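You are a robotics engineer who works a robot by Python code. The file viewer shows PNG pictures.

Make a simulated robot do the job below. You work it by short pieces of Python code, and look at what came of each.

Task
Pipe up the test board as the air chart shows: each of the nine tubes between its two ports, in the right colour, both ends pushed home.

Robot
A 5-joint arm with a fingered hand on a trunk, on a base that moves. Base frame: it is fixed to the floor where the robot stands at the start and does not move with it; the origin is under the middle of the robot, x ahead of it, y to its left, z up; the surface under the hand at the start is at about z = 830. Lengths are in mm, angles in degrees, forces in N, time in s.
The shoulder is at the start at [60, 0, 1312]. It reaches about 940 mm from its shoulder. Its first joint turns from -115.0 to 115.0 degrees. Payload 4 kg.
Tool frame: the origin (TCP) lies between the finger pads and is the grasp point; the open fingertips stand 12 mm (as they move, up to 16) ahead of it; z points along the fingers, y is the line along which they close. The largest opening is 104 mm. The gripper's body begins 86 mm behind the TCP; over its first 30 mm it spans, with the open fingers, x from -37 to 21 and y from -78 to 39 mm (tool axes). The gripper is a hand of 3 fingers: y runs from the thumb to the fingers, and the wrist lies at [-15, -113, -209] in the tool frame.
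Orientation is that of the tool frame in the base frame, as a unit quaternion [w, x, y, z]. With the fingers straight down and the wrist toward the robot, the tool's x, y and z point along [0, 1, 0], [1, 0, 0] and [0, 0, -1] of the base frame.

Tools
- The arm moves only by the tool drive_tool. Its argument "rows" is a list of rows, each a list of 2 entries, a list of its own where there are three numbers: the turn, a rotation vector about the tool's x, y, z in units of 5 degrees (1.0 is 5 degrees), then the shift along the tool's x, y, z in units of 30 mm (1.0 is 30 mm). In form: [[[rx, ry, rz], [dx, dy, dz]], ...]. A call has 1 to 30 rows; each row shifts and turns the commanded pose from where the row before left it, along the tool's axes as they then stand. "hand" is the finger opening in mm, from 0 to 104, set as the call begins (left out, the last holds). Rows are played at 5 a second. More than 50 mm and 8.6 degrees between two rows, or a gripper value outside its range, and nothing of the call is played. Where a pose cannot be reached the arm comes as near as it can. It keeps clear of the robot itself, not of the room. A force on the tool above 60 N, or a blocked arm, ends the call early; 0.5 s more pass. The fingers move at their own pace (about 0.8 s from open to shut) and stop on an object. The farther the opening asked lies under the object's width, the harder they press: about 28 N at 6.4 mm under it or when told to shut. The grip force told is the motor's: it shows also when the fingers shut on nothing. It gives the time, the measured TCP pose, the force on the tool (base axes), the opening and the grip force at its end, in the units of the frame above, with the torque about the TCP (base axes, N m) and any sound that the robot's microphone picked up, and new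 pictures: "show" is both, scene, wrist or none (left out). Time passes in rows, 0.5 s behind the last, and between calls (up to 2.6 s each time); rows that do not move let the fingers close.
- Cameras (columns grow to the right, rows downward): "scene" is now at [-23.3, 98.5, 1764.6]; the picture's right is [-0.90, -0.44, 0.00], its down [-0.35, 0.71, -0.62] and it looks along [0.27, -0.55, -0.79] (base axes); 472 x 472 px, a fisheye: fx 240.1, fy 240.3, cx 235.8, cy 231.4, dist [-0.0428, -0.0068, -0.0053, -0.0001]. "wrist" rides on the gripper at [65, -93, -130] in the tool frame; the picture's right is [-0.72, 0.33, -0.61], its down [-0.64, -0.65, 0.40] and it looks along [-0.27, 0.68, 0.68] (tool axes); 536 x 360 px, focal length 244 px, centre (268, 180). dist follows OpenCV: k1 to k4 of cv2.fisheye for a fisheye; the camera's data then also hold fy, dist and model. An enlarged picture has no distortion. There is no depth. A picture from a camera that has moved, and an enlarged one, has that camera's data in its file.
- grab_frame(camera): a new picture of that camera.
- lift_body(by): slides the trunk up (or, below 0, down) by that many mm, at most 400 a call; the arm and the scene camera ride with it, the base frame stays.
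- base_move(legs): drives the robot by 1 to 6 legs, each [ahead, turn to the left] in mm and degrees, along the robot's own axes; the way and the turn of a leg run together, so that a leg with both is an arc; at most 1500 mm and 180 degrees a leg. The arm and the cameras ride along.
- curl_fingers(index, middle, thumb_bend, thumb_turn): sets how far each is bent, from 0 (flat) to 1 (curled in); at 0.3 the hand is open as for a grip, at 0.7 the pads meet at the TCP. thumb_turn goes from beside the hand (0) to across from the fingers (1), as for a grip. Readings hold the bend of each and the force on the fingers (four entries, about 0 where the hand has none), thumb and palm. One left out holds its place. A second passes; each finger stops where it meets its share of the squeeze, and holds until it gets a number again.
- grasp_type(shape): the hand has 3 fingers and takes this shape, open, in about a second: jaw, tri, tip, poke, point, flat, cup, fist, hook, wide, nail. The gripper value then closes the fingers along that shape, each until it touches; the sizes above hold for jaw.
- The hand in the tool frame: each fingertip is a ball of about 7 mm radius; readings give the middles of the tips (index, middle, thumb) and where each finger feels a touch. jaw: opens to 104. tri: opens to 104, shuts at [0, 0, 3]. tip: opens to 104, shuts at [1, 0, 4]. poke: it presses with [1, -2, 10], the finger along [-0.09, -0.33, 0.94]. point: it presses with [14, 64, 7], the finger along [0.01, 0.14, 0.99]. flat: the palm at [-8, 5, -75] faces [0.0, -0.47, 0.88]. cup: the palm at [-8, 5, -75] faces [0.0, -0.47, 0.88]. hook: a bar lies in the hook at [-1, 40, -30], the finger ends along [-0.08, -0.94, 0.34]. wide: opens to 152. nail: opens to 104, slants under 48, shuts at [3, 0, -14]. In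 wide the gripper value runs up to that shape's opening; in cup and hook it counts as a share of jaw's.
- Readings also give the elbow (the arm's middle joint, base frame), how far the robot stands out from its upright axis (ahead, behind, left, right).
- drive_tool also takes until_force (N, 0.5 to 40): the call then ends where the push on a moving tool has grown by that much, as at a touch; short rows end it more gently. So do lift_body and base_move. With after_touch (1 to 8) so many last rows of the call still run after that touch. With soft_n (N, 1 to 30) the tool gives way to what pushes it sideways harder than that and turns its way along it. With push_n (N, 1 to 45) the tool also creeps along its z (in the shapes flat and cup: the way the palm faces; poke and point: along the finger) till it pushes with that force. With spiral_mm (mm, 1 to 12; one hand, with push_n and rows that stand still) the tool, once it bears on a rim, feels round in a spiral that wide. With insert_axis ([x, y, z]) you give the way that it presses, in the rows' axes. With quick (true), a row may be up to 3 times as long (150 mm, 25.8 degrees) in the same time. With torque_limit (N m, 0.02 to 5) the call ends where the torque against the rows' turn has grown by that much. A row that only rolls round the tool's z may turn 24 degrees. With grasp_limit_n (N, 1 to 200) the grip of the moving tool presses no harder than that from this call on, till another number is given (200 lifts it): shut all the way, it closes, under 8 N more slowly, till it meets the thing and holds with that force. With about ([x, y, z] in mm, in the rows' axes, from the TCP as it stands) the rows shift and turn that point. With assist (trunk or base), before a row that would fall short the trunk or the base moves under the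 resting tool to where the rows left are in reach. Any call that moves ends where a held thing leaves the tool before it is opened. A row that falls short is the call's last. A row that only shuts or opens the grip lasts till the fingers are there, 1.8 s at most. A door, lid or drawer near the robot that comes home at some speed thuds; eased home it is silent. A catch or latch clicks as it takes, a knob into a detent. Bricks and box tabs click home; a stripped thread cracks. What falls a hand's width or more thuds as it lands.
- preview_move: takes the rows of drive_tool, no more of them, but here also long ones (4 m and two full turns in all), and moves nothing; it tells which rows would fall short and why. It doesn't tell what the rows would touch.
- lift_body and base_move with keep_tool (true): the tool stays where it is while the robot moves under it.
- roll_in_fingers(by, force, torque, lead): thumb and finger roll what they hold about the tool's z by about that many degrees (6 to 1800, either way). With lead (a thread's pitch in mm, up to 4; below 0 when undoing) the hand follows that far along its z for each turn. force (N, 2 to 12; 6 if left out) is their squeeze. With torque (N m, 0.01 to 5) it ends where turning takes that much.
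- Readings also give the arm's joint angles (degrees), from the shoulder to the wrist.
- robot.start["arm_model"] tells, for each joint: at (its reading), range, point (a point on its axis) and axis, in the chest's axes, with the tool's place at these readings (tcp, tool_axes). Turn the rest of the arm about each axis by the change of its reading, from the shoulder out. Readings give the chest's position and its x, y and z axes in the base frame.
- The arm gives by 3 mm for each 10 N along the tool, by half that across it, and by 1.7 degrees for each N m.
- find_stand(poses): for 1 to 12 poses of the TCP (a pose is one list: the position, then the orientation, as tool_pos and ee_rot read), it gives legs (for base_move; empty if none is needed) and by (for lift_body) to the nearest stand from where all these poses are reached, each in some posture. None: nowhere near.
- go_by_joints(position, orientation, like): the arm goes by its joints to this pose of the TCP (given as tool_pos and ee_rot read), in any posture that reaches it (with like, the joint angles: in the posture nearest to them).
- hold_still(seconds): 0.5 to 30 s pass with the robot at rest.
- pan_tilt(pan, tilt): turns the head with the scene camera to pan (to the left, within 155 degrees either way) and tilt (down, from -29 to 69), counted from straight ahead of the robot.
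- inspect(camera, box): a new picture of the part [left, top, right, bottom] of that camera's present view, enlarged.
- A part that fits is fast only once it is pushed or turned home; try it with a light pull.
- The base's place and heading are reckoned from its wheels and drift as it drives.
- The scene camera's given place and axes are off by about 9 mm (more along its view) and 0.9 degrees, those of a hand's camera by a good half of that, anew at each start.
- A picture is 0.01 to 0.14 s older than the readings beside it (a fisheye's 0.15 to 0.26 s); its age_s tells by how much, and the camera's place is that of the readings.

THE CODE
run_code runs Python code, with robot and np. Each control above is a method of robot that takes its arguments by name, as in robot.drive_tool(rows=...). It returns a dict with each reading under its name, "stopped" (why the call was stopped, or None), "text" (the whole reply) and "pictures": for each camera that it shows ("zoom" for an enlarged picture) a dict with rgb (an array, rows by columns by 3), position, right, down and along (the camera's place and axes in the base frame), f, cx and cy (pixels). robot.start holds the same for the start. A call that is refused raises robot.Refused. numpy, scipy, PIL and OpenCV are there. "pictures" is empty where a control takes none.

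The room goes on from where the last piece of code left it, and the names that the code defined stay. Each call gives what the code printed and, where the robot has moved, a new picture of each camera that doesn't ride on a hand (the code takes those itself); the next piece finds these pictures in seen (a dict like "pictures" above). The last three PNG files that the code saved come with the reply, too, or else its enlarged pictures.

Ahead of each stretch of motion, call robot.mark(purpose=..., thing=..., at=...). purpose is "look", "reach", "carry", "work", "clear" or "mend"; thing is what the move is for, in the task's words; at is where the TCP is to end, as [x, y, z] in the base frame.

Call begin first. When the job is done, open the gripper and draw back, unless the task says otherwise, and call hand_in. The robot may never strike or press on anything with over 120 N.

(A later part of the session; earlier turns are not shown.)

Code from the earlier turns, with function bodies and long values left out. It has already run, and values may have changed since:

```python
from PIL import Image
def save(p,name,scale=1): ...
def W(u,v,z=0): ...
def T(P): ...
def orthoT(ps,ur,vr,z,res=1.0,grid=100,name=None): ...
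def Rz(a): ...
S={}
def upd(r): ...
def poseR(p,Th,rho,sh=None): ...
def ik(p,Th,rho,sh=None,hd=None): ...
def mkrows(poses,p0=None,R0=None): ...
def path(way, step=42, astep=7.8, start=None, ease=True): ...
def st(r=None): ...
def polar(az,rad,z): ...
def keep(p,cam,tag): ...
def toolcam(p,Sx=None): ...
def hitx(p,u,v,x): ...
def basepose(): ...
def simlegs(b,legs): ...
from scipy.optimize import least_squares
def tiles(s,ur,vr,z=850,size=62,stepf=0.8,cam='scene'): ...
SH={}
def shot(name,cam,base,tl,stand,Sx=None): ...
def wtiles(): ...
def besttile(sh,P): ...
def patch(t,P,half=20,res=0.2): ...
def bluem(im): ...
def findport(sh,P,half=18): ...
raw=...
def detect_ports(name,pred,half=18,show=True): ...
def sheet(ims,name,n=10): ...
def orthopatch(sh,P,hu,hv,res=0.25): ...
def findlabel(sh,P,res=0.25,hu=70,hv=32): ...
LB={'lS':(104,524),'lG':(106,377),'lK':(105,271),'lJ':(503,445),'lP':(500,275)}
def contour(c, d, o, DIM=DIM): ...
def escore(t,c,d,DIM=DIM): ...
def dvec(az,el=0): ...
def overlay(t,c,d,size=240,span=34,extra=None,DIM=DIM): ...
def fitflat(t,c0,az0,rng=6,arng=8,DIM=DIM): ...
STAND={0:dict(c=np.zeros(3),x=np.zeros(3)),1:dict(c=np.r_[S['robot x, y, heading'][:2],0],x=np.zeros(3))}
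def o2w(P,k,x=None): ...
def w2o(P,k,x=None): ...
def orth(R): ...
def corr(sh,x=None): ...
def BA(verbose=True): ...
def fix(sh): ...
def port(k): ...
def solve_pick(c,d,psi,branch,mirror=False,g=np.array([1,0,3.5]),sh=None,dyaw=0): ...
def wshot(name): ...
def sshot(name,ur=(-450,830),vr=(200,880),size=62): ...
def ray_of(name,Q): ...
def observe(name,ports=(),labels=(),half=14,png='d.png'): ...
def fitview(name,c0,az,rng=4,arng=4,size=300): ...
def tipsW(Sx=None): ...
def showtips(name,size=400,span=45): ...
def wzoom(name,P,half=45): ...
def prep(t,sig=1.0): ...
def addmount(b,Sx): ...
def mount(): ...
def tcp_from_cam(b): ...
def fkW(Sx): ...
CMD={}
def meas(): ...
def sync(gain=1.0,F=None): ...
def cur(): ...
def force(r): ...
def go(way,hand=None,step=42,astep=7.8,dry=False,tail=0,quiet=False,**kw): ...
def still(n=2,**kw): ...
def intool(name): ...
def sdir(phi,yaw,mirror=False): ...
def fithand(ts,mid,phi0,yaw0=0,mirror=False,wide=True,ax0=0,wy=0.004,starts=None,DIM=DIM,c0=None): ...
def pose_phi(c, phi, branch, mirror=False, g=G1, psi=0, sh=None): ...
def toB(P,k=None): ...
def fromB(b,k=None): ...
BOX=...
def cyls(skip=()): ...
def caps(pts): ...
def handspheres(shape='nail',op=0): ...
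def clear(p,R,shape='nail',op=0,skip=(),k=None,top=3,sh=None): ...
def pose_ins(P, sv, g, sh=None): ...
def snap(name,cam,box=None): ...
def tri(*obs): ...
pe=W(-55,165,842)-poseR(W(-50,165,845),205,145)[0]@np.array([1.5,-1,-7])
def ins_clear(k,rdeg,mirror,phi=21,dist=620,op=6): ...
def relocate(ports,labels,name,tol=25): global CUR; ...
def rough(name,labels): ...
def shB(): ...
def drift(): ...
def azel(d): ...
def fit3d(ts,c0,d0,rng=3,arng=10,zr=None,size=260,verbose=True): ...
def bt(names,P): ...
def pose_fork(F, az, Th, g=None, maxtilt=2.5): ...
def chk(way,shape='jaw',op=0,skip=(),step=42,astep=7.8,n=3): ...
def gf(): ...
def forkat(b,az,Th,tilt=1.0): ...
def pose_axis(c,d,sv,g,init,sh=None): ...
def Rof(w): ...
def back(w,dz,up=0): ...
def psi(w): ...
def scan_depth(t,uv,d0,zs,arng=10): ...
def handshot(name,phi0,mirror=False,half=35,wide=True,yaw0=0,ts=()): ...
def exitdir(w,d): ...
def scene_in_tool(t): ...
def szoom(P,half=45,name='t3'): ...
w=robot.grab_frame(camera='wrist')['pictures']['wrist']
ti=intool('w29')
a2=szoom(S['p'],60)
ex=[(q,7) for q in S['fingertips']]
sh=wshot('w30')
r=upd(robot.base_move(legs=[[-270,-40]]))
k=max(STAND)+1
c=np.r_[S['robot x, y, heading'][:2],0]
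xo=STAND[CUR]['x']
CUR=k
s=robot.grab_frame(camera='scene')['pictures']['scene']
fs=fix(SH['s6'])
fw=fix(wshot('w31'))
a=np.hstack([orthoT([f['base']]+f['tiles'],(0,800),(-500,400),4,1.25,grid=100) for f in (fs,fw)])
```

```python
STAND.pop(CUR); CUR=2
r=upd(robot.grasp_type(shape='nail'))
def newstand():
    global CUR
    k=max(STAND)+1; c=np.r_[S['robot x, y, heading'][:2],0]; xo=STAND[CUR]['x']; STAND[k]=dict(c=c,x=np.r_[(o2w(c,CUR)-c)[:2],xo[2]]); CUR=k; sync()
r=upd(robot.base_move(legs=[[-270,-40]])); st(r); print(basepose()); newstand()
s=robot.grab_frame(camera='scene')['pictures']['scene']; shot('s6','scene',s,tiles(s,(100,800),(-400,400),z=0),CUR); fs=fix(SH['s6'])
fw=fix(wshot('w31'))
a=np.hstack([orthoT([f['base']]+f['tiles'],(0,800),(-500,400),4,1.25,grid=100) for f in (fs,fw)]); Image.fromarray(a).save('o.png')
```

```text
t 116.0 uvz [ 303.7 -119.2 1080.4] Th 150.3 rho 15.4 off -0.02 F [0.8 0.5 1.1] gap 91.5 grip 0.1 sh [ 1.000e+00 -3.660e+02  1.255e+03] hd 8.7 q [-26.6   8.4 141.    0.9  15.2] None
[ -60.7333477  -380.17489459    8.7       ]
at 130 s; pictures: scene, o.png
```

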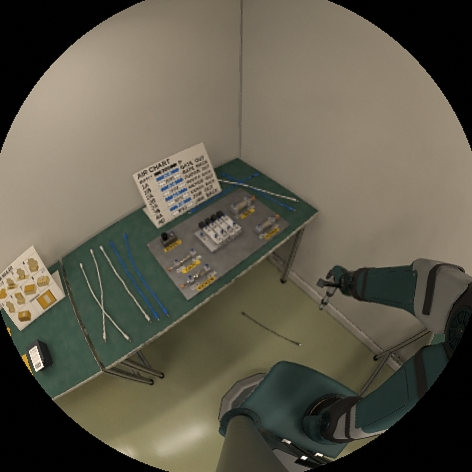

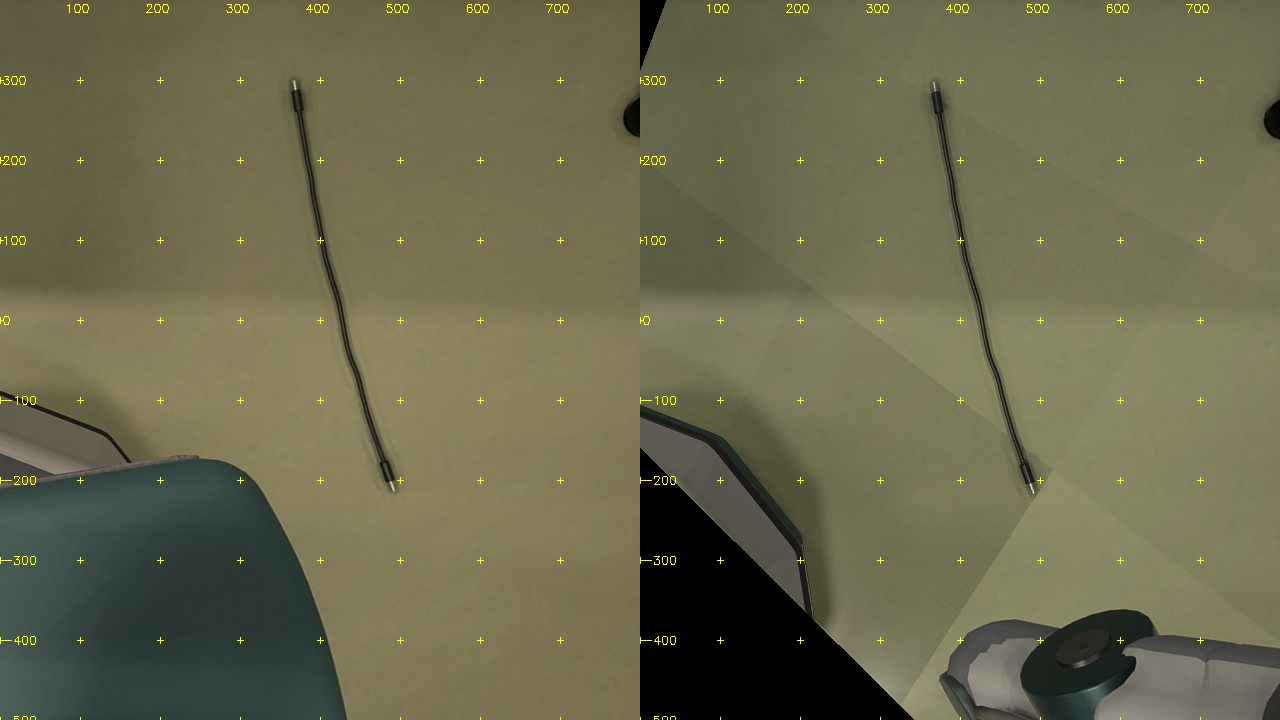

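```python
sshot('s7',(-400,800),(220,800)); rough('s7',list(LB)); observe('s7',list(raw),list(LB),half=8,png=None); BA(); print(shB(),drift())
t,m=besttile(fs,W(484,-189,6)); t2,m2=besttile(fw,W(484,-189,6))
c,az,sc=fitflat(t,W(484,-189,6),-70,4.5,8); print(T(c),az); sheet([overlay(t,c,dvec(az),300)],'e.png',1); cF,azF=c,az
GNL=np.array([2.4,-0.8,-14.0])
def pose_flat(c,az,g,init,psi_=0,sh=None):
    d=dvec(az)
    def f(x):
        R=poseR(x[2:],x[0],x[1],sh)[0]; return np.r_[R[:,1]@d*100,(R[2,1]-np.sin(np.radians(psi_)))*100,x[2:]+R@g-c]
    x=least_squares(f,np.r_[init,c]).x; return x[2:],x[0],x[1]
gp=pose_flat(cF+W(0,0,2),azF,GNL,(143,0)); print(T(gp[0]),gp[1:],Rof(gp).T@dvec(azF),ik(*gp,sh=S['sh']-[0,0,560]))
way=[(gp[0]+W(0,0,560+60),gp[1],gp[2])]; go(way,dry=True)
```

```text
rough [-0.88  7.37  0.99] res 0.6
s7 {'SUPPLY': [0.0, -0.5], 'P': [-0.0, -0.3], '1A': [0.0, -0.1], '2A': [0.1, -0.0], '3A': [-0.1, -0.1], '4A': [-0.3, -0.2], '1B': [-0.0, -0.1], '2B': [-0.2, -0.1], '3B': [-0.1, -0.0], '4B': [-0.2, -0.0], 'GB': [-0.4, -1.0], 'GO': [-0.6, -1.2], 'KB': [-0.1, -0.0], 'KO': [0.1, 0.3], 'JO': [-0.0, 0.6], 'JB': [0.9, 0.5], 'PO': [-0.7, -0.3], 'PB': [-0.7, -0.4], 'lS': [0.1, -0.3], 'lG': [0.2, 0.1], 'lK': [-0.1, 0.2], 'lJ': [-0.3, -0.0], 'lP': [-0.2, 0.0]}
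scene [-11.46  -2.51 -12.52  -0.17  -0.22  -0.36] [0.78 0.81 1.07 0.04 0.05 0.06]
wrist [-1.56  0.62  9.34  0.08 -0.16 -0.32] [0.55 0.46 0.4  0.07 0.07 0.06]
{'valve': np.float64(900.5), 'lcyl': np.float64(886.0), 'rcyl': np.float64(892.7), 'board': np.float64(841.3), 'slv': np.float64(837.4), 'P': np.float64(876.6), 'SUPPLY': np.float64(892.4)} [0.7 0.6 0.5 0.5 0.9 0.5 0.6]
{1: [13.78, -15.36, 1.02], 2: [3.74, -15.19, 1.53], 3: [-4.57, -8.8, 2.52]}
{'s2': (0.35, 1.12), 's1': (0.2, 0.63), 'w2': (0.24, 0.75), 'w0': (0.24, 0.34), 'w3': (0.24, 0.38), 'w4': (0.24, 0.39), 's3': (0.2, 0.34), 'w21': (0.24, 0.42), 's7': (0.25, 0.68)}
[  -5.42569615 -375.2941161  1254.76409   ] 1.5044232930936883
[ 482.70626178 -189.46558781    6.        ] -70.21588954247345
[ 484.36809676 -191.72200641   -5.94798648] (np.float64(142.98369298865603), np.float64(-1.946089126163395)) [-9.99790983e-01 -1.21075827e-17  2.04448054e-02] [ -9.53001138 109.169339    61.85100234 -28.03664835  -1.94608913]
14 rows; q end [ -9.5  97.5  77.4 -31.9  -1.9]
every row is in reach
at 141 s; pictures: scene, e.png
```

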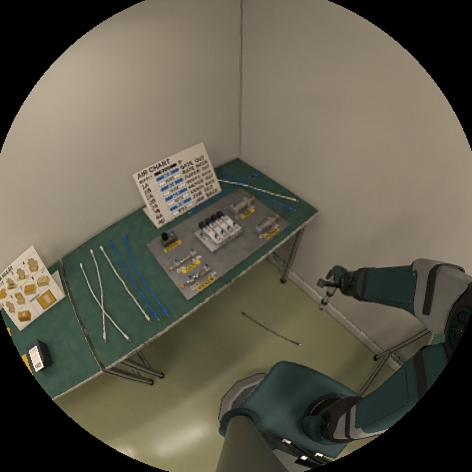

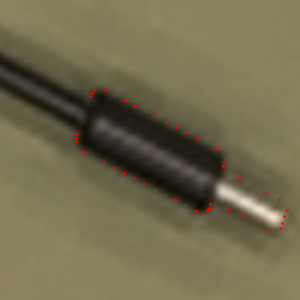

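```python
robot.mark(purpose='mend',thing='black tube',at=[float(a) for a in gp[0]])
r=go([(gp[0]+W(0,0,650+55),gp[1],gp[2])],hand=24)
r=upd(robot.lift_body(by=-400)); r=upd(robot.lift_body(by=-250)); st(r); sync()
def wsnap(name,P,half=45):
    w=robot.grab_frame(camera='wrist')['pictures']['wrist']; shot(name,'wrist',w,[],CUR); wzoom(name,P,half); return fix(SH[name])['tiles'][-1]
t=wsnap('w32',cF,50); a=szoom(cF,50)
c,az,sc=fitflat(t,cF,azF,6,4); print(T(c),az,sc); c2,az2,sc=fitflat(a,cF,azF,6,4); print(T(c2),az2,sc)
sheet([overlay(t,c,dvec(az),400,45),overlay(a,c2,dvec(az2),400,45)],'e.png',2)
```

```text
t 144.0 uvz [ 483.  -190.4  700.1] Th 143.2 rho -1.8 off 0.04 F [0.3 0.  0. ] gap 23.3 grip 0.0 sh [  -0. -366. 1256.] hd 8.7 q [ -9.4  82.8  93.4 -33.1  -1.9] None
  err [-0.8  0.8  1.3] 0.18 deg ff [0.  0.  0.  0.  0.  0.1] 
t 154.8 uvz [ 483.5 -191.1   49.6] Th 143.1 rho -1.9 off 0.12 F [0.3 0.  0.1] gap 23.3 grip 0.0 sh [  -1. -366.  616.] hd 8.7 q [ -9.5  84.5  91.7 -33.1  -1.9] None
[ 482.44371152 -188.97279212    6.        ] -70.2292081709121 0.6480107331632925
[ 487.34201354 -189.57175418    6.        ] -62.767769075508724 0.6326277344127607
at 155 s; pictures: scene, e.png
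```

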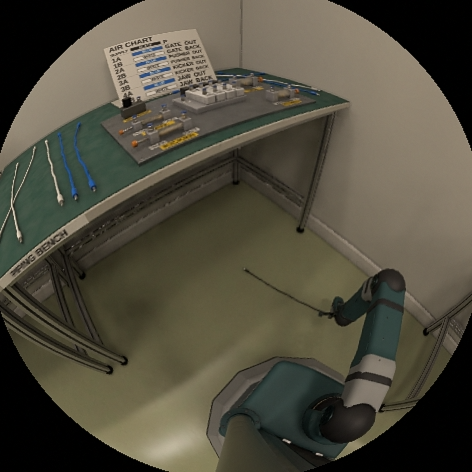

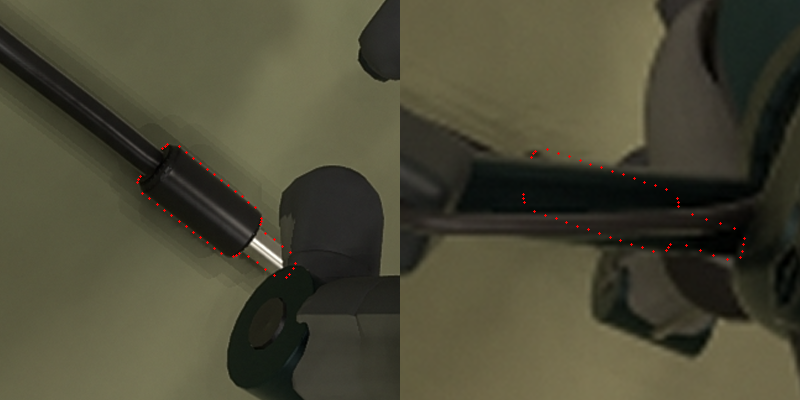

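```python
gp=pose_flat(W(482.4,-189.0,8),-70.2,GNL,(143,0))
r=go([(gp[0]+W(0,0,14),gp[1],gp[2]),(gp[0]+W(0,0,3),gp[1],gp[2])],hand=22,step=14)
down=[float(a) for a in CMD['R'].T@np.array([0,0,-1.])]
r=still(5,push_n=3,insert_axis=down); print(T(tipsW()).round(1))
r=still(4,hand=0,grasp_limit_n=7,push_n=3,insert_axis=down); print(T(tipsW()).round(1))
ok=S['finger forces'][0]>1.5 and S['finger forces'][4]>1.5 and S['finger_gap']>5
if ok:
    p1,th,rh=cur()
    r=go([(p1+W(0,0,16),th,rh)],step=8,quiet=True)
    r=go([(p1+W(-10,30,150),135,-30),(polar(36,500,540),105,-75)],step=35,astep=6); print(S['fingertips'].tolist())
    w=robot.grab_frame(camera='wrist')['pictures']['wrist']; save(w,'w.png',2)
```

```text
t 156.2 uvz [ 481.7 -192.2   -2.5] Th 143.2 rho -2.0 off 0.03 F [ 0.2 -0.3  0.5] gap 22.4 grip 0.1 sh [  -1. -366.  616.] hd 8.7 q [ -9.4  93.4  82.1 -32.4  -1.9] None
  err [-1.8 -0.7  0.7] 0.15 deg ff [0.  0.1 0.  0.  0.  0.1] 
t 157.5 uvz [ 485.1 -190.8   -7.5] Th 142.9 rho -1.9 off 0.02 F [-0.6  0.9  4.7] gap 22.7 grip 0.0 sh [  -1. -366.  616.] hd 8.7 q [ -9.3  94.3  80.9 -32.2  -2. ] None
  meanF [0.2 0.1 0.7] ff [2.5 0.1 0.  0.  1.2 0. ] tips [[2.8, 17.7, -14.4], [-9.5, -4.4, -47.4], [3.5, -18.7, -15.2]] [[6.2, 14.2, -6.5], None, [3.0, -19.2, -7.1]]
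[[ 500.7 -181.9    6.9]
 [ 483.8 -200.3   40.1]
 [ 466.2 -193.6    7.6]]
t 158.8 uvz [ 484.8 -190.6   -8. ] Th 142.8 rho -1.8 off 0.05 F [-1.1 -0.6  1.3] gap 8.8 grip 7.2 sh [  -1. -366.  616.] hd 8.7 q [ -9.4  94.4  80.9 -32.5  -1.9] None
  meanF [0.9 0.1 2.7] ff [7.  0.1 0.1 0.1 4.2 0. ] tips [[4.0, 9.7, -15.2], [-8.6, -4.0, -49.6], [2.6, -12.4, -15.3]] [[5.3, 7.8, -11.5], None, [2.7, -6.7, -15.1]]
[[ 492.4 -183.3    7.2]
 [ 483.5 -199.2   41.7]
 [ 472.1 -192.1    7.2]]
t 164.7 uvz [402.2 -71.2 539.4] Th 105.4 rho -74.9 off 0.11 F [-0.4 -0.5 -0.1] gap 4.8 grip 6.9 sh [  -1. -366.  616.] hd 8.7 q [-30.8  12.4 145.4 -52.4 -74.9] None
  err [-1.2  1.1 -0.6] 0.44 deg ff [6.2 0.1 0.1 0.  5.9 0. ] [[2.9, 2.7, -12.3], None, [3.4, -8.0, -12.8]]
[[5.0, 8.1, -14.1], [-9.3, -3.0, -58.9], [2.8, -12.3, -15.5]]
at 165 s; pictures: scene, w.png
```

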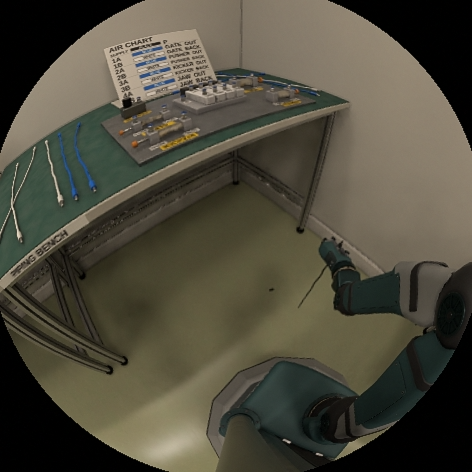

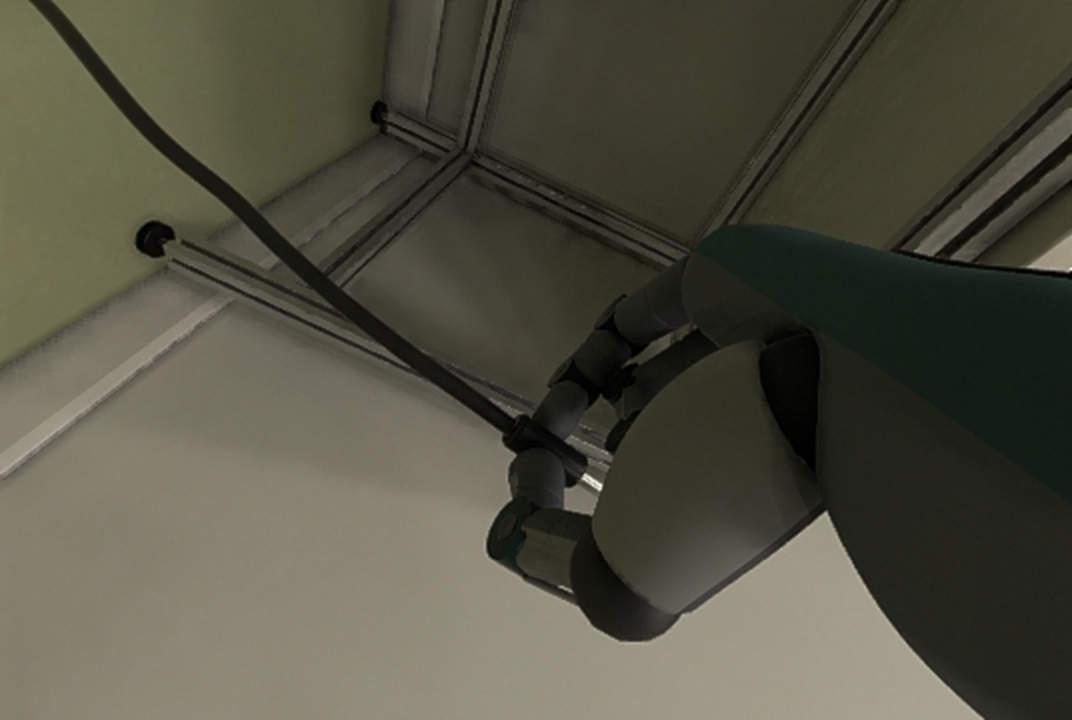

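```python
r=upd(robot.lift_body(by=400)); st(r); sync(); print(S['finger forces'],r.get('touch'))
if not r['stopped']:
    pe=fromB([-52,505,900])
    way=[(polar(65,510,955),106,-77),(fromB([-52,150,960]),108,-80),(fromB([-52,340,935]),113,-80),(pe,114,-80)]
    robot.mark(purpose='mend',thing='black tube',at=[float(a) for a in pe])
    r=go(way,step=32,astep=6); print(S['fingertips'].tolist())
    a=snap('t2','scene',[20,130,220,330]); save(a,'a.png',2)
```

```text
t 173.6 uvz [402.1 -69.8 938.7] Th 105.2 rho -75.2 off 0.20 F [ 0.3 -0.5 -1. ] gap 5.8 grip 6.9 sh [  -2. -365. 1016.] hd 8.7 q [-30.9  12.8 145.4 -52.9 -75.3] None
[5.7 0.  0.1 0.  5.7 0. ] [[3.6, 4.7, -13.1], None, [2.7, -7.3, -13.2]]
IK bad at [13] [array([-79.,   7., 146., -46., -79.])]
Traceback (most recent call last):
  File "code72", line 6, in <module>
    r=go(way,step=32,astep=6); print(S['fingertips'].tolist())
  File "code28", line 21, in go
    assert not bad
           ^^^^^^^
AssertionError
at 174 s; pictures: scene
```

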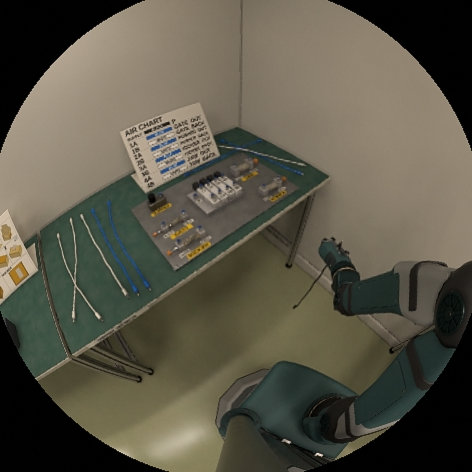

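```python
way=[(polar(60,525,955),107,-77),(polar(80,530,958),109,-78),(fromB([-50,175,960]),110,-80),(fromB([-52,340,935]),113,-80),(pe,114,-80)]
r=go(way,step=32,astep=6); print(S['fingertips'].tolist())
a=snap('t2','scene',[20,130,220,330]); save(a,'a.png',2)
```

```text
t 181.5 uvz [-20.6 515.3 902. ] Th 113.9 rho -80.2 off 0.12 F [-1.5  0.5 -0.4] gap 5.5 grip 6.9 sh [  -2. -365. 1016.] hd 8.7 q [-84.5  68.3  42.3   3.3 -80.1] None
  err [1.8 0.3 2.4] 0.13 deg ff [6.  0.  0.  0.1 6.  0.1] [[1.8, 3.7, -10.4], None, [3.2, -6.9, -13.1]]
[[5.0, 8.1, -14.1], [-9.3, -3.0, -58.9], [2.8, -12.3, -15.5]]
at 182 s; pictures: scene, a.png
```

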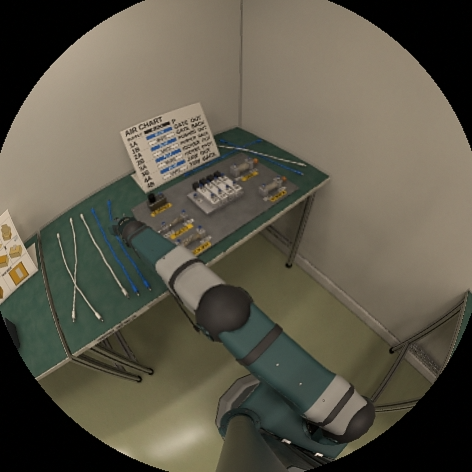

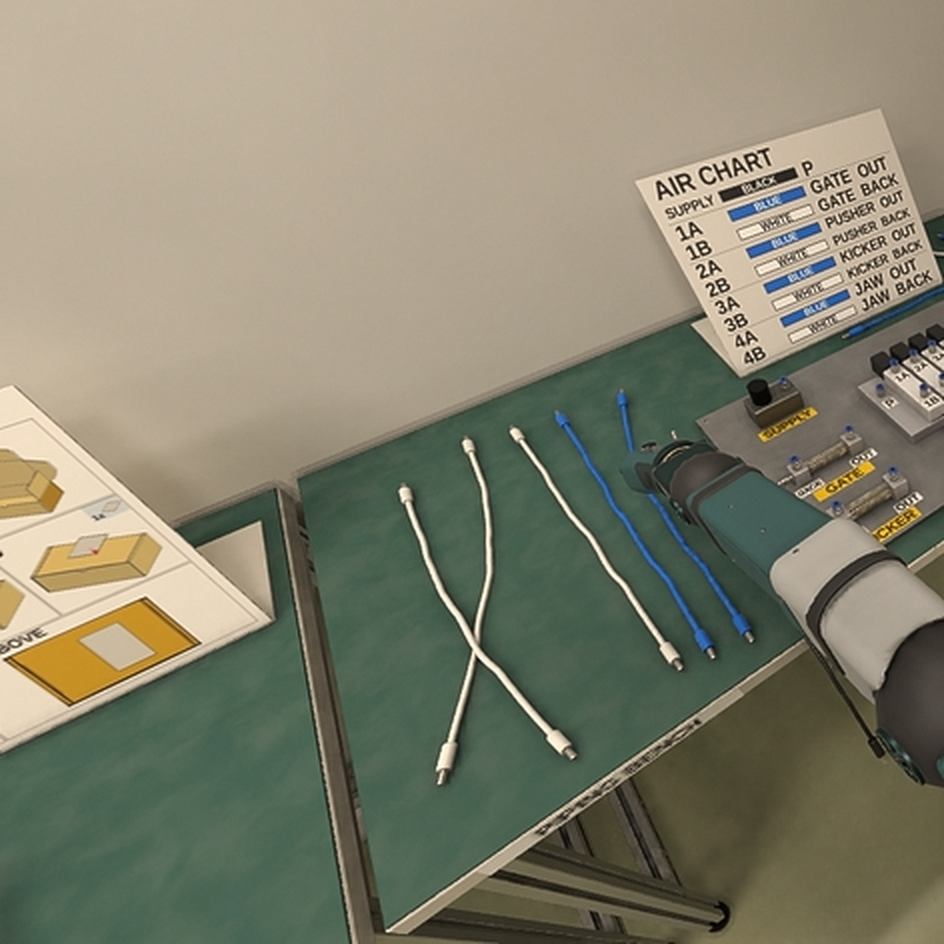

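```python
w2=(fromB([-52,540,885]),112,-80); print(ik(*w2),clear(w2[0],Rof(w2),'nail',10))
r=go([w2],step=15)
robot.mark(purpose='clear',thing='black tube',at=[float(a) for a in fromB([-40,380,1000])])
r=still(3,hand=30)
r=go([(fromB([-50,500,950]),115,-75),(fromB([-30,380,1010]),130,-60)],step=30)
sshot('s8',(-300,200),(0,700)); _=orthoT(fix(SH['s8'])['tiles'],(-300,200),(0,700),836,0.8,name='o.png')
```

```text
None [('cam-table', 37.0), ('cam-board', 46.5), ('cam-gate', 50.6)]
IK bad at [2, 3] [None, None]
Traceback (most recent call last):
  File "code74", line 2, in <module>
    r=go([w2],step=15)
  File "code28", line 21, in go
    assert not bad
           ^^^^^^^
AssertionError
at 182 s; pictures: none, as the robot has not moved
```

```python
w2=(fromB([-52,520,882]),108,-80); print(ik(*w2),clear(w2[0],Rof(w2),'nail',10))
r=go([w2],step=15)
robot.mark(purpose='clear',thing='black tube',at=[float(a) for a in fromB([-40,380,1000])])
r=still(3,hand=30)
r=go([(fromB([-50,490,950]),113,-75),(fromB([-30,380,1010]),130,-60)],step=30)
sshot('s8',(-300,200),(0,700)); _=orthoT(fix(SH['s8'])['tiles'],(-300,200),(0,700),836,0.8,name='o.png')
w=robot.grab_frame(camera='wrist')['pictures']['wrist']; save(w,'w.png',2)
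```

```text
[-84.67708691  73.53678258  39.09743094  -4.63421353 -80.        ] [('cam-table', 21.6), ('cam-board', 36.4), ('cam-kicker', 41.5)]
t 183.3 uvz [-21.5 530.8 883.9] Th 107.6 rho -79.9 off 0.15 F [0.  0.3 0.2] gap 5.5 grip 7.1 sh [  -2. -365. 1016.] hd 8.7 q [-84.5  73.8  38.4  -4.5 -79.9] None
  err [0.5 0.7 2. ] 0.36 deg ff [6.4 0.1 0.  0.  6.4 0. ] [[0.8, 3.7, -10.4], None, [3.0, -7.5, -12.5]]
t 184.9 uvz [-21.6 531.1 883.8] Th 107.5 rho -80.0 off 0.03 F [-0.5  0.4  0.5] gap 30.3 grip 0.1 sh [  -2. -365. 1016.] hd 8.7 q [-84.5  73.8  38.4  -4.6 -79.9] None
  meanF [ 0.2 -0.1 -0.1] ff [0.  0.  0.  0.1 0.  0. ] tips [[1.1, 22.0, -14.7], [-9.2, -3.6, -47.0], [2.2, -23.3, -15.2]] 
t 187.0 uvz [  -3.4  390.  1010.7] Th 129.9 rho -60.2 off 0.22 F [ 0.1 -0.1  0.7] gap 30.6 grip 0.1 sh [  -2. -365. 1016.] hd 8.7 q [-83.1  39.3  68.   22.7 -60.1] None
  err [ 0.1 -0.3  0.7] 0.16 deg ff [0. 0. 0. 0. 0. 0.]
at 187 s; pictures: scene, o.png, w.png
```

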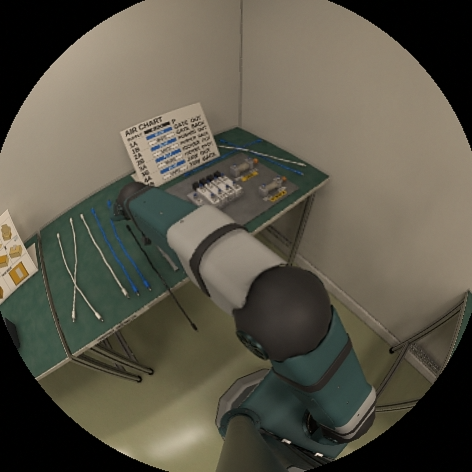

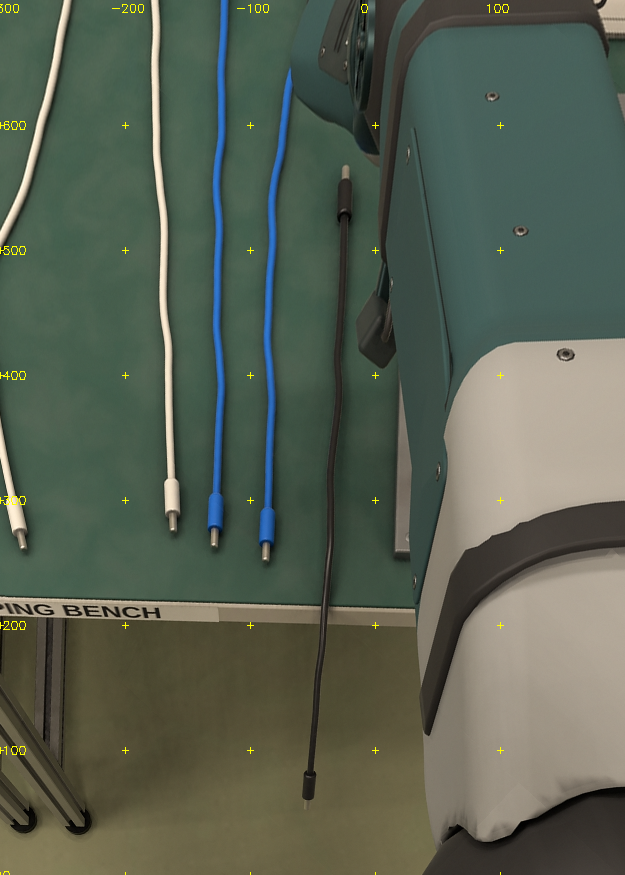

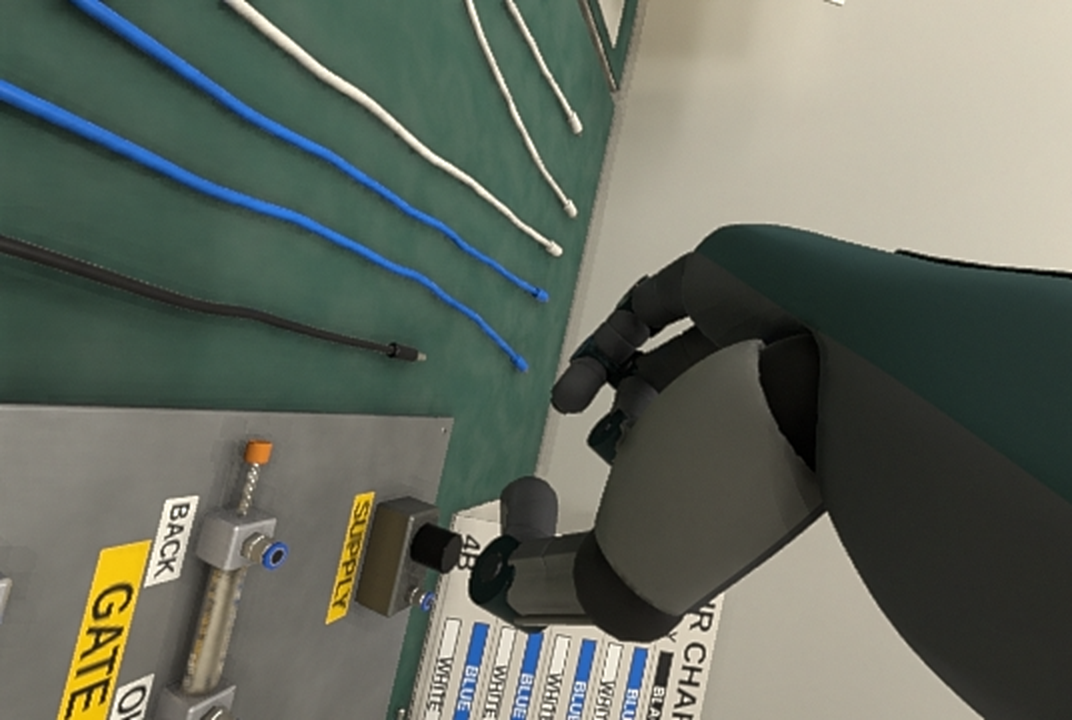

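```python
b0=basepose(); dr=drift(); tB=fromB([205-60*np.cos(np.radians(50)),-225-60*np.sin(np.radians(50)),0]); tgt=np.r_[T(tB)[:2],50-dr]
f=lambda x:(simlegs(b0,[[x[0],x[1]]])-tgt)*[1,1,1.5]
x=least_squares(f,[260,40]).x; legs=[[float(x[0]),float(x[1])]]; print(b0,tgt,legs,simlegs(b0,legs))
robot.mark(purpose='reach',thing='black tube',at=[float(a) for a in fromB([-75,90,790])])
r=upd(robot.lift_body(by=240)); 
r=upd(robot.base_move(legs=legs)); st(r); print(basepose()); newstand()
sshot('s9',(-450,800),(0,800)); 
try: rough('s9',list(LB))
except Exception as e: print(e)
observe('s9',list(raw),list(LB),half=8,png=None); BA(); print(shB(),drift())
```

```text
[ -60.64220737 -380.13374315    8.7       ] [ 175.27797527 -265.83447583   48.49557671] [[266.472855924338, 35.95160819731705]] [ 173.58051281 -262.45589328   44.6516082 ]
t 192.5 uvz [-243.3  389.2 1249.6] Th 130.1 rho -60.2 off 0.03 F [0.  0.8 0.1] gap 30.6 grip 0.1 sh [ 212. -212. 1256.] hd 45.9 q [-83.1  39.4  67.9  22.8 -60.1] None
[ 171.39411993 -251.77532773   45.9       ]
miss lS None
miss lG None
miss lK None
rough [-1.15 -8.04 -0.63] res 0.3
s9 {'P': [-0.3, -0.0], '1A': [-0.4, -0.1], '2A': [-0.4, 0.1], '3A': [-0.2, 0.2], '4A': [-0.2, 0.2], '1B': [-0.3, 0.0], '2B': [-0.3, 0.0], '3B': [-0.2, -0.1], '4B': [-0.1, 0.0], 'JO': [-0.6, 0.4], 'JB': [0.1, 1.0], 'PO': [-0.0, -0.1], 'PB': [-0.1, -0.2], 'lS': None, 'lG': None, 'lK': None, 'lJ': [-0.1, 0.1], 'lP': [0.1, -0.1]}
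scene [-11.47  -2.47 -12.45  -0.18  -0.23  -0.36] [0.77 0.81 1.07 0.04 0.05 0.06]
wrist [-1.56  0.59  9.33  0.08 -0.15 -0.32] [0.55 0.46 0.4  0.07 0.07 0.06]
{'valve': np.float64(900.6), 'lcyl': np.float64(886.0), 'rcyl': np.float64(892.9), 'board': np.float64(841.4), 'slv': np.float64(837.5), 'P': np.float64(876.7), 'SUPPLY': np.float64(892.5)} [0.7 0.6 0.5 0.5 0.9 0.5 0.6]
{1: [13.8, -15.28, 1.02], 2: [3.81, -15.18, 1.53], 3: [-4.64, -8.77, 2.52], 4: [7.01, -16.41, 1.84]}
{'s2': (0.36, 1.26), 's1': (0.19, 0.47), 'w2': (0.24, 0.74), 'w0': (0.24, 0.34), 'w3': (0.24, 0.38), 'w4': (0.24, 0.38), 's3': (0.2, 0.36), 'w21': (0.24, 0.42), 's7': (0.25, 0.68), 's9': (0.15, 0.32)}
[ 210.13166533 -213.4312719  1256.212     ] 0.8239983741495476
at 193 s; pictures: scene, 992_zoom.png, 993_zoom.png, 994_zoom.png
```

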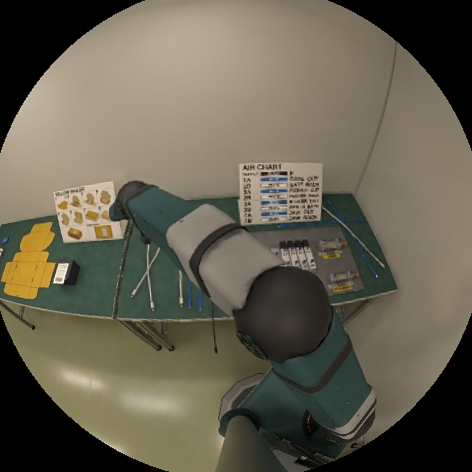

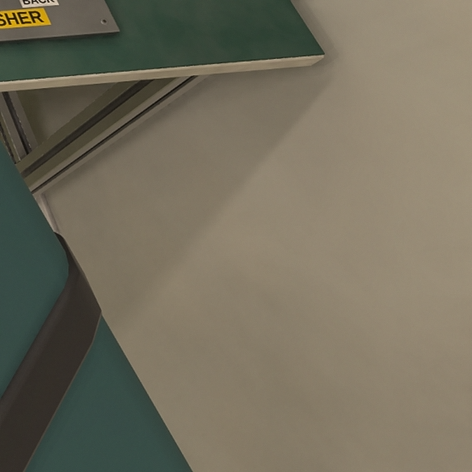

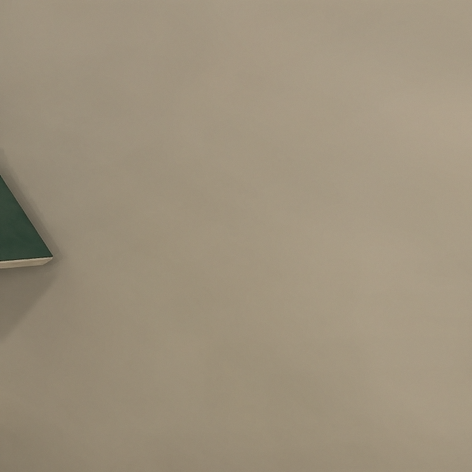

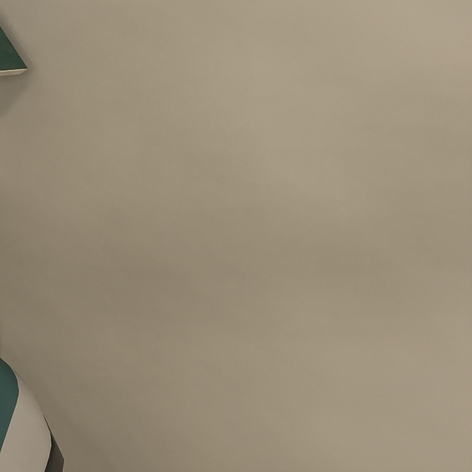

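```python
def fixto(name):
    f=fix(SH[name]); k=f['stand']
    if k!=CUR:
        D=Rz(STAND[k]['x'][2]-STAND[CUR]['x'][2])
        for t in [f['base']]+f['tiles']:
            t['position']=w2o(o2w(t['position'],k),CUR)
            for a in ['right','down','along']: t[a]=D@t[a]
    return f
def bt(names,P): return [besttile(fixto(n),P)[0] for n in names]
f8=fixto('s8'); f9=fixto('s9')
P,e=tri((f8['base'],(194.5,327)),(f9['base'],(215.5,350))); print(toB(P),e)
a=szoom(P,45); ts=bt(['s8'],P)+[a]
c,d,ims=fit3d(ts,P,dvec(-92,-35),5,15); sheet(ims,'e.png',2); cK,dK=c,d
```

```text
[-65.14375709  98.63959462 727.9536395 ] [2.0, 2.0]
B [-63.6  99.8 721.9] az,el [-90.8 -56.7] scores [np.float64(0.64), np.float64(0.69)]
at 193 s; pictures: e.png
```

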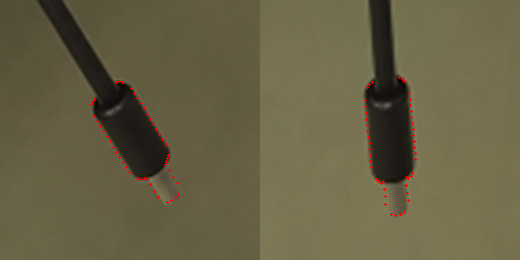

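```python
BOX['table']=(-470,810,207,875,770,831.5)
GD=np.array([-2.0,0.0,-4.5])
for phi in (18,22):
    gp=pose_axis(cK,dK,sdir(phi,0,True),GD,(150,-50)); print(phi,np.round(gp[1:],1),round(psi(gp)),ik(*gp).round(0),clear(gp[0],Rof(gp),'jaw',20))
gp=pose_axis(cK,dK,sdir(20,0,True),GD,(150,-50))
way=[(fromB([-110,170,1020]),140,-55),(back(gp,60,70)[0],gp[1],gp[2]),back(gp,45)]; chk(way,op=28)
go(way,dry=True)
```

```text
18 [130.9 -55.8] -3 [-87.  86. 113. -68. -56.] [('middle-table', 98.9), ('thumb-board', 178.6), ('thumb-KB', 211.3)]
22 [134.3 -52.9] -4 [-87.  84. 114. -63. -53.] [('middle-table', 99.0), ('wrist-board', 176.3), ('thumb-KB', 212.4)]
17 rows; least [(114.8, 'middle-table', 16), (118.5, 'middle-table', 15), (122.9, 'middle-table', 14)] IK bad [] q end [-90.  80. 121. -68. -54.]
17 rows; q end [-90.2  79.5 121.4 -68.3 -54.4]
every row is in reach
at 193 s; pictures: scene
```

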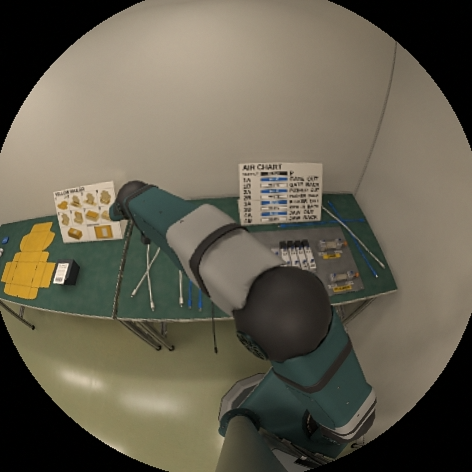

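```python
robot.mark(purpose='reach',thing='black tube',at=[float(a) for a in gp[0]])
r=upd(robot.grasp_type(shape='jaw'))
r=go(way,hand=34)
t=wsnap('w33',cK,45); c,d,ims=fit3d([t]+ts,cK,dK,2,5); sheet(ims,'e.png',3); print((T(c)-T(cK)).round(1)); cK,dK=c,d
```

```text
t 197.4 uvz [-62.1  80.6 751.5] Th 132.5 rho -54.8 off 0.25 F [ 0.1 -0.1  0. ] gap 35.4 grip 0.0 sh [ 212. -212. 1256.] hd 45.9 q [-90.2  79.6 121.2 -68.4 -54.6] None
  err [-0.4  1.2 -0.8] 0.28 deg ff [0. 0. 0. 0. 0. 0.] 
B [-63.6  99.3 724.6] az,el [-92.2 -56.3] scores [np.float64(0.6), np.float64(0.6), np.float64(0.69)]
[-0.  -0.5  2.7]
at 197 s; pictures: scene, e.png
```

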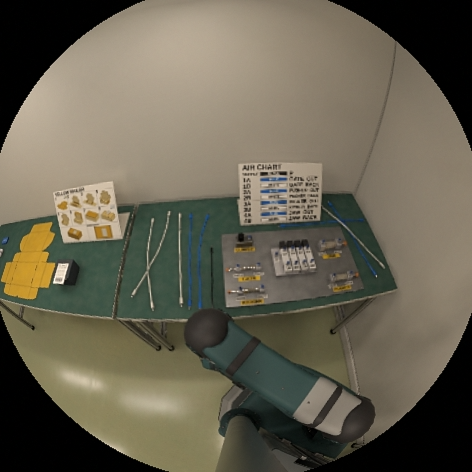

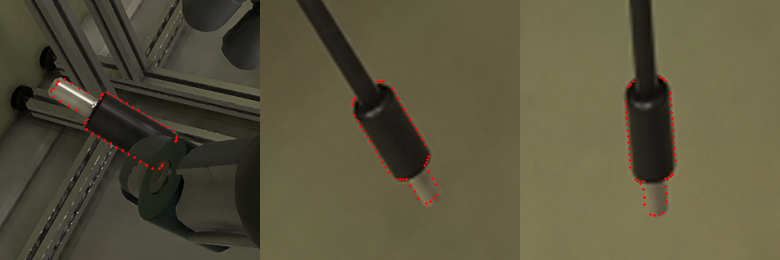

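```python
gp=pose_axis(cK,dK,sdir(20,0,True),GD,(135,-55))
r=go([gp],hand=26,step=14)
r=still(3,hand=0,grasp_limit_n=9)
def grab(name,half=35):
    w=robot.grab_frame(camera='wrist')['pictures']['wrist']; shot(name,'wrist',w,[],CUR); wzoom(name,S['p'],half); return intool(name)
ta=grab('w34')
r=upd(robot.hold_still(seconds=4)); print(S['clock'],S['fingertips'].tolist(),S['finger forces'],r.get('touch'))
tb=grab('w35')
def midH(z=-4.5): ft=S['fingertips']; return np.array([-2,((ft[0,1]+ft[1,1])/2+ft[2,1])/2,z])
ims=[]
for t in (ta,tb):
    c_,d_,x_=fithand([t],midH(),20,0,True,wide=False); ims.append(overlay(t,c_,d_,450,32))
sheet(ims,'e.png',2)
```

```text
t 198.7 uvz [-57.  105.3 720.6] Th 132.7 rho -53.6 off 0.08 F [-0.1  0.4 -0.6] gap 27.4 grip 0.0 sh [ 212. -212. 1256.] hd 45.9 q [-87.1  84.3 114.  -65.6 -53.5] None
  err [-0.3 -0.1  0.6] 0.21 deg ff [0. 0. 0. 0. 0. 0.] 
t 200.5 uvz [-57.  105.3 720.4] Th 132.7 rho -53.6 off 0.08 F [-0.3 -0.7  0.8] gap 0.2 grip 8.4 sh [ 212. -212. 1256.] hd 45.9 q [-87.1  84.3 114.  -65.7 -53.5] None
  meanF [-0.1  0.1 -0.2] ff [2.4 0.  0.1 0.  0.  0. ] tips [[6.1, 2.5, 3.9], [-11.3, 1.2, 3.0], [-0.3, -7.8, 2.6]] [[5.5, 4.4, -10.8], None, None]
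205.5 [[6.1, 2.5, 3.9], [-10.8, 0.0, 3.3], [-0.3, -5.6, 2.1]] [1.1 0.  0.1 0.1 0.8 0. ] [[6.9, 4.4, -15.3], None, [0.7, -6.8, -18.0]]
ax 3.8 y -0.0 n 0.4 phi 26.7 yaw -7.5 score 0.47 c [ 1.2 -2.7 -2.4] tip [24.2 -6.1  9.2]
ax 2.2 y -0.1 n 0.6 phi 16.1 yaw 0.7 score 0.44 c [-0.1 -2.3 -3.4] tip [24.9 -2.   3.9]
at 207 s; pictures: scene, e.png
```

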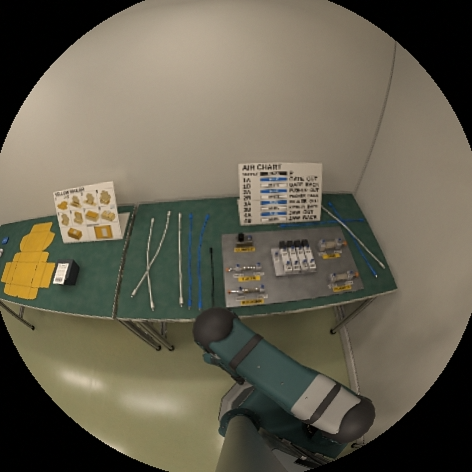

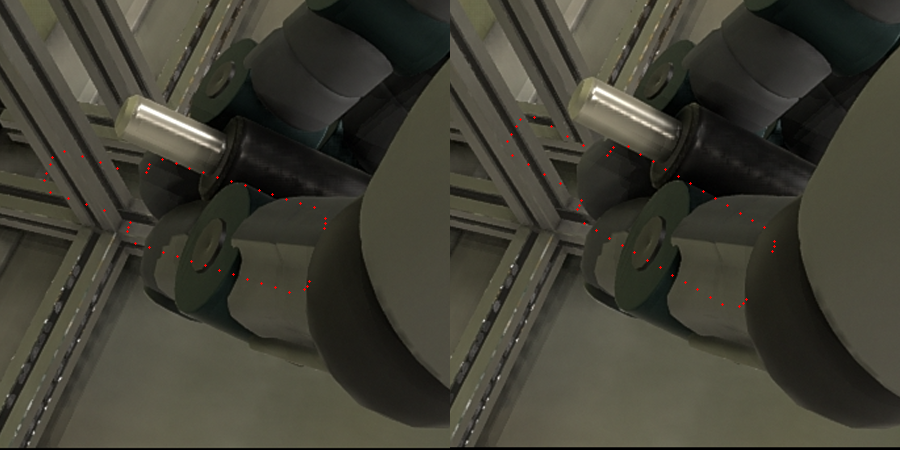

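```python
GE=np.array([-2.0,0.0,1.8])
robot.mark(purpose='mend',thing='black tube',at=[float(a) for a in gp[0]])
gp=pose_axis(cK,dK,sdir(15,0,True),GE,(135,-55))
r=go([gp],hand=24,step=3,astep=2,tail=3)
t=wsnap('w36',cK,35); a=szoom(cK,45)
c,d,ims=fit3d([t],cK,dK,2,5)
ti=intool('w36'); c_,d_,x_=fithand([ti],midH(2),15,0,True,wide=False)
p,R=meas(); print('by world fit',R.T@(c-p),R.T@d)
sheet([overlay(ti,c_,d_,450,32,extra=[(q,7) for q in S['fingertips']]),overlay(a,cK,dK,450,45)],'e.png',2)
```

```text
t 208.1 uvz [-57.8 101.4 724.2] Th 128.0 rho -56.6 off -0.15 F [0.  0.3 0.9] gap 25.9 grip 0.0 sh [ 212. -212. 1256.] hd 45.9 q [-87.7  86.6 114.6 -73.4 -56.7] None
  err [-0.4  0.1  0.1] 0.20 deg ff [0. 0. 0. 0. 0. 0.] 
B [-67.6 104.2 724.6] az,el [-106.7  -64.1] scores [np.float64(0.67)]
ax -1.6 y 0.0 n -4.6 phi 19.2 yaw 0.7 score 0.61 c [-2.  -0.3 -2.9] tip [22.5  0.   5.7]
by world fit [-5.41871976  3.83661635  4.8273684 ] [0.91294976 0.11334373 0.39201523]
at 210 s; pictures: scene, e.png
```

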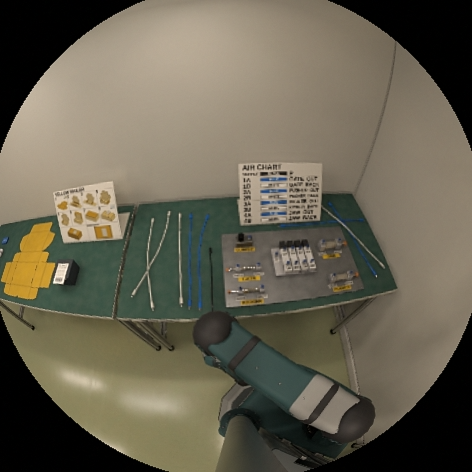

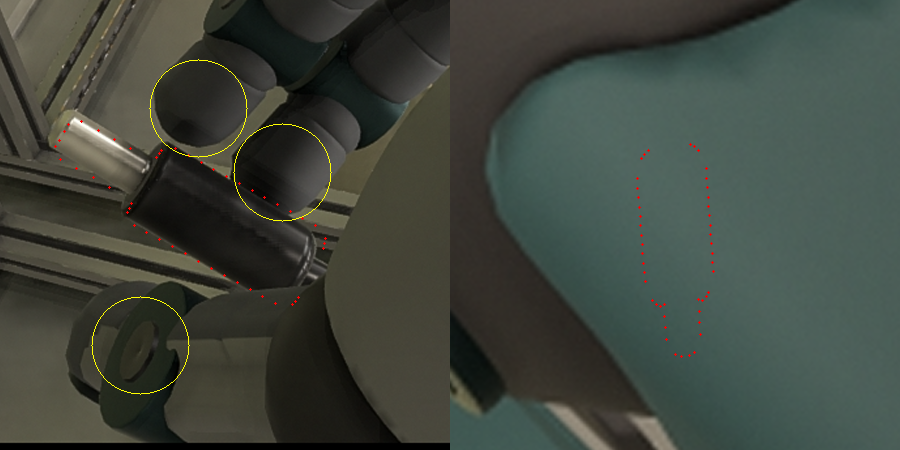

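```python
r=still(4,hand=14)
ti=grab('w37'); c_,d_,x_=fithand([ti],midH(1),15,0,True,wide=False)
sheet([overlay(ti,c_,d_,500,32,extra=[(q,7) for q in S['fingertips']])],'e.png',1)
```

```text
t 214.1 uvz [-58.  101.4 724.2] Th 127.9 rho -56.5 off -0.11 F [-0.3  0.3 -0.4] gap 14.1 grip 0.0 sh [ 212. -212. 1256.] hd 45.9 q [-87.7  86.6 114.6 -73.3 -56.7] None
  meanF [-0.1  0.   0.3] ff [0.  0.  0.  0.1 0.1 0.1] tips [[6.3, 14.6, 4.2], [-10.3, 13.6, 4.4], [-0.2, -15.2, 2.7]] 
ax 1.0 y -0.1 n 4.7 phi 11.0 yaw -5.7 score 0.53 c [-1.9 -0.8  5.8] tip [23.5 -3.4 10.7]
at 215 s; pictures: scene, e.png
```

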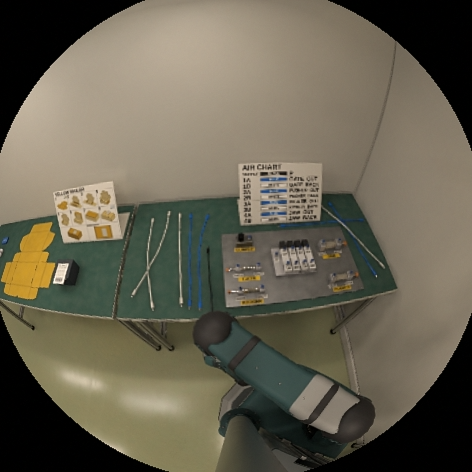

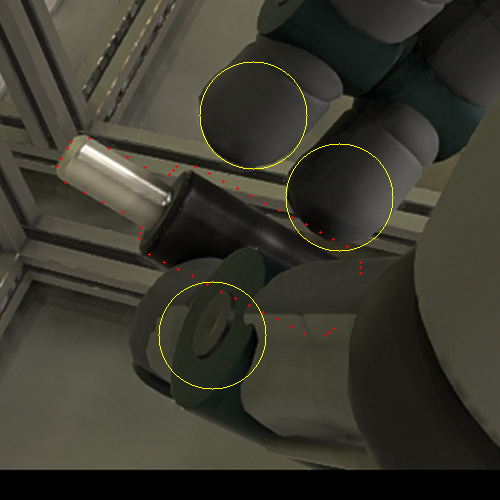

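```python
ims=[]
for i in range(4):
    ti=grab('w38'); ims.append(overlay(ti,np.zeros(3),None,350,32)); r=upd(robot.hold_still(seconds=0.5)); print(S['clock'])
sheet(ims,'e.png',4)
```

```text
217.0
217.9
218.5
219.0
at 219 s; pictures: scene, e.png
```

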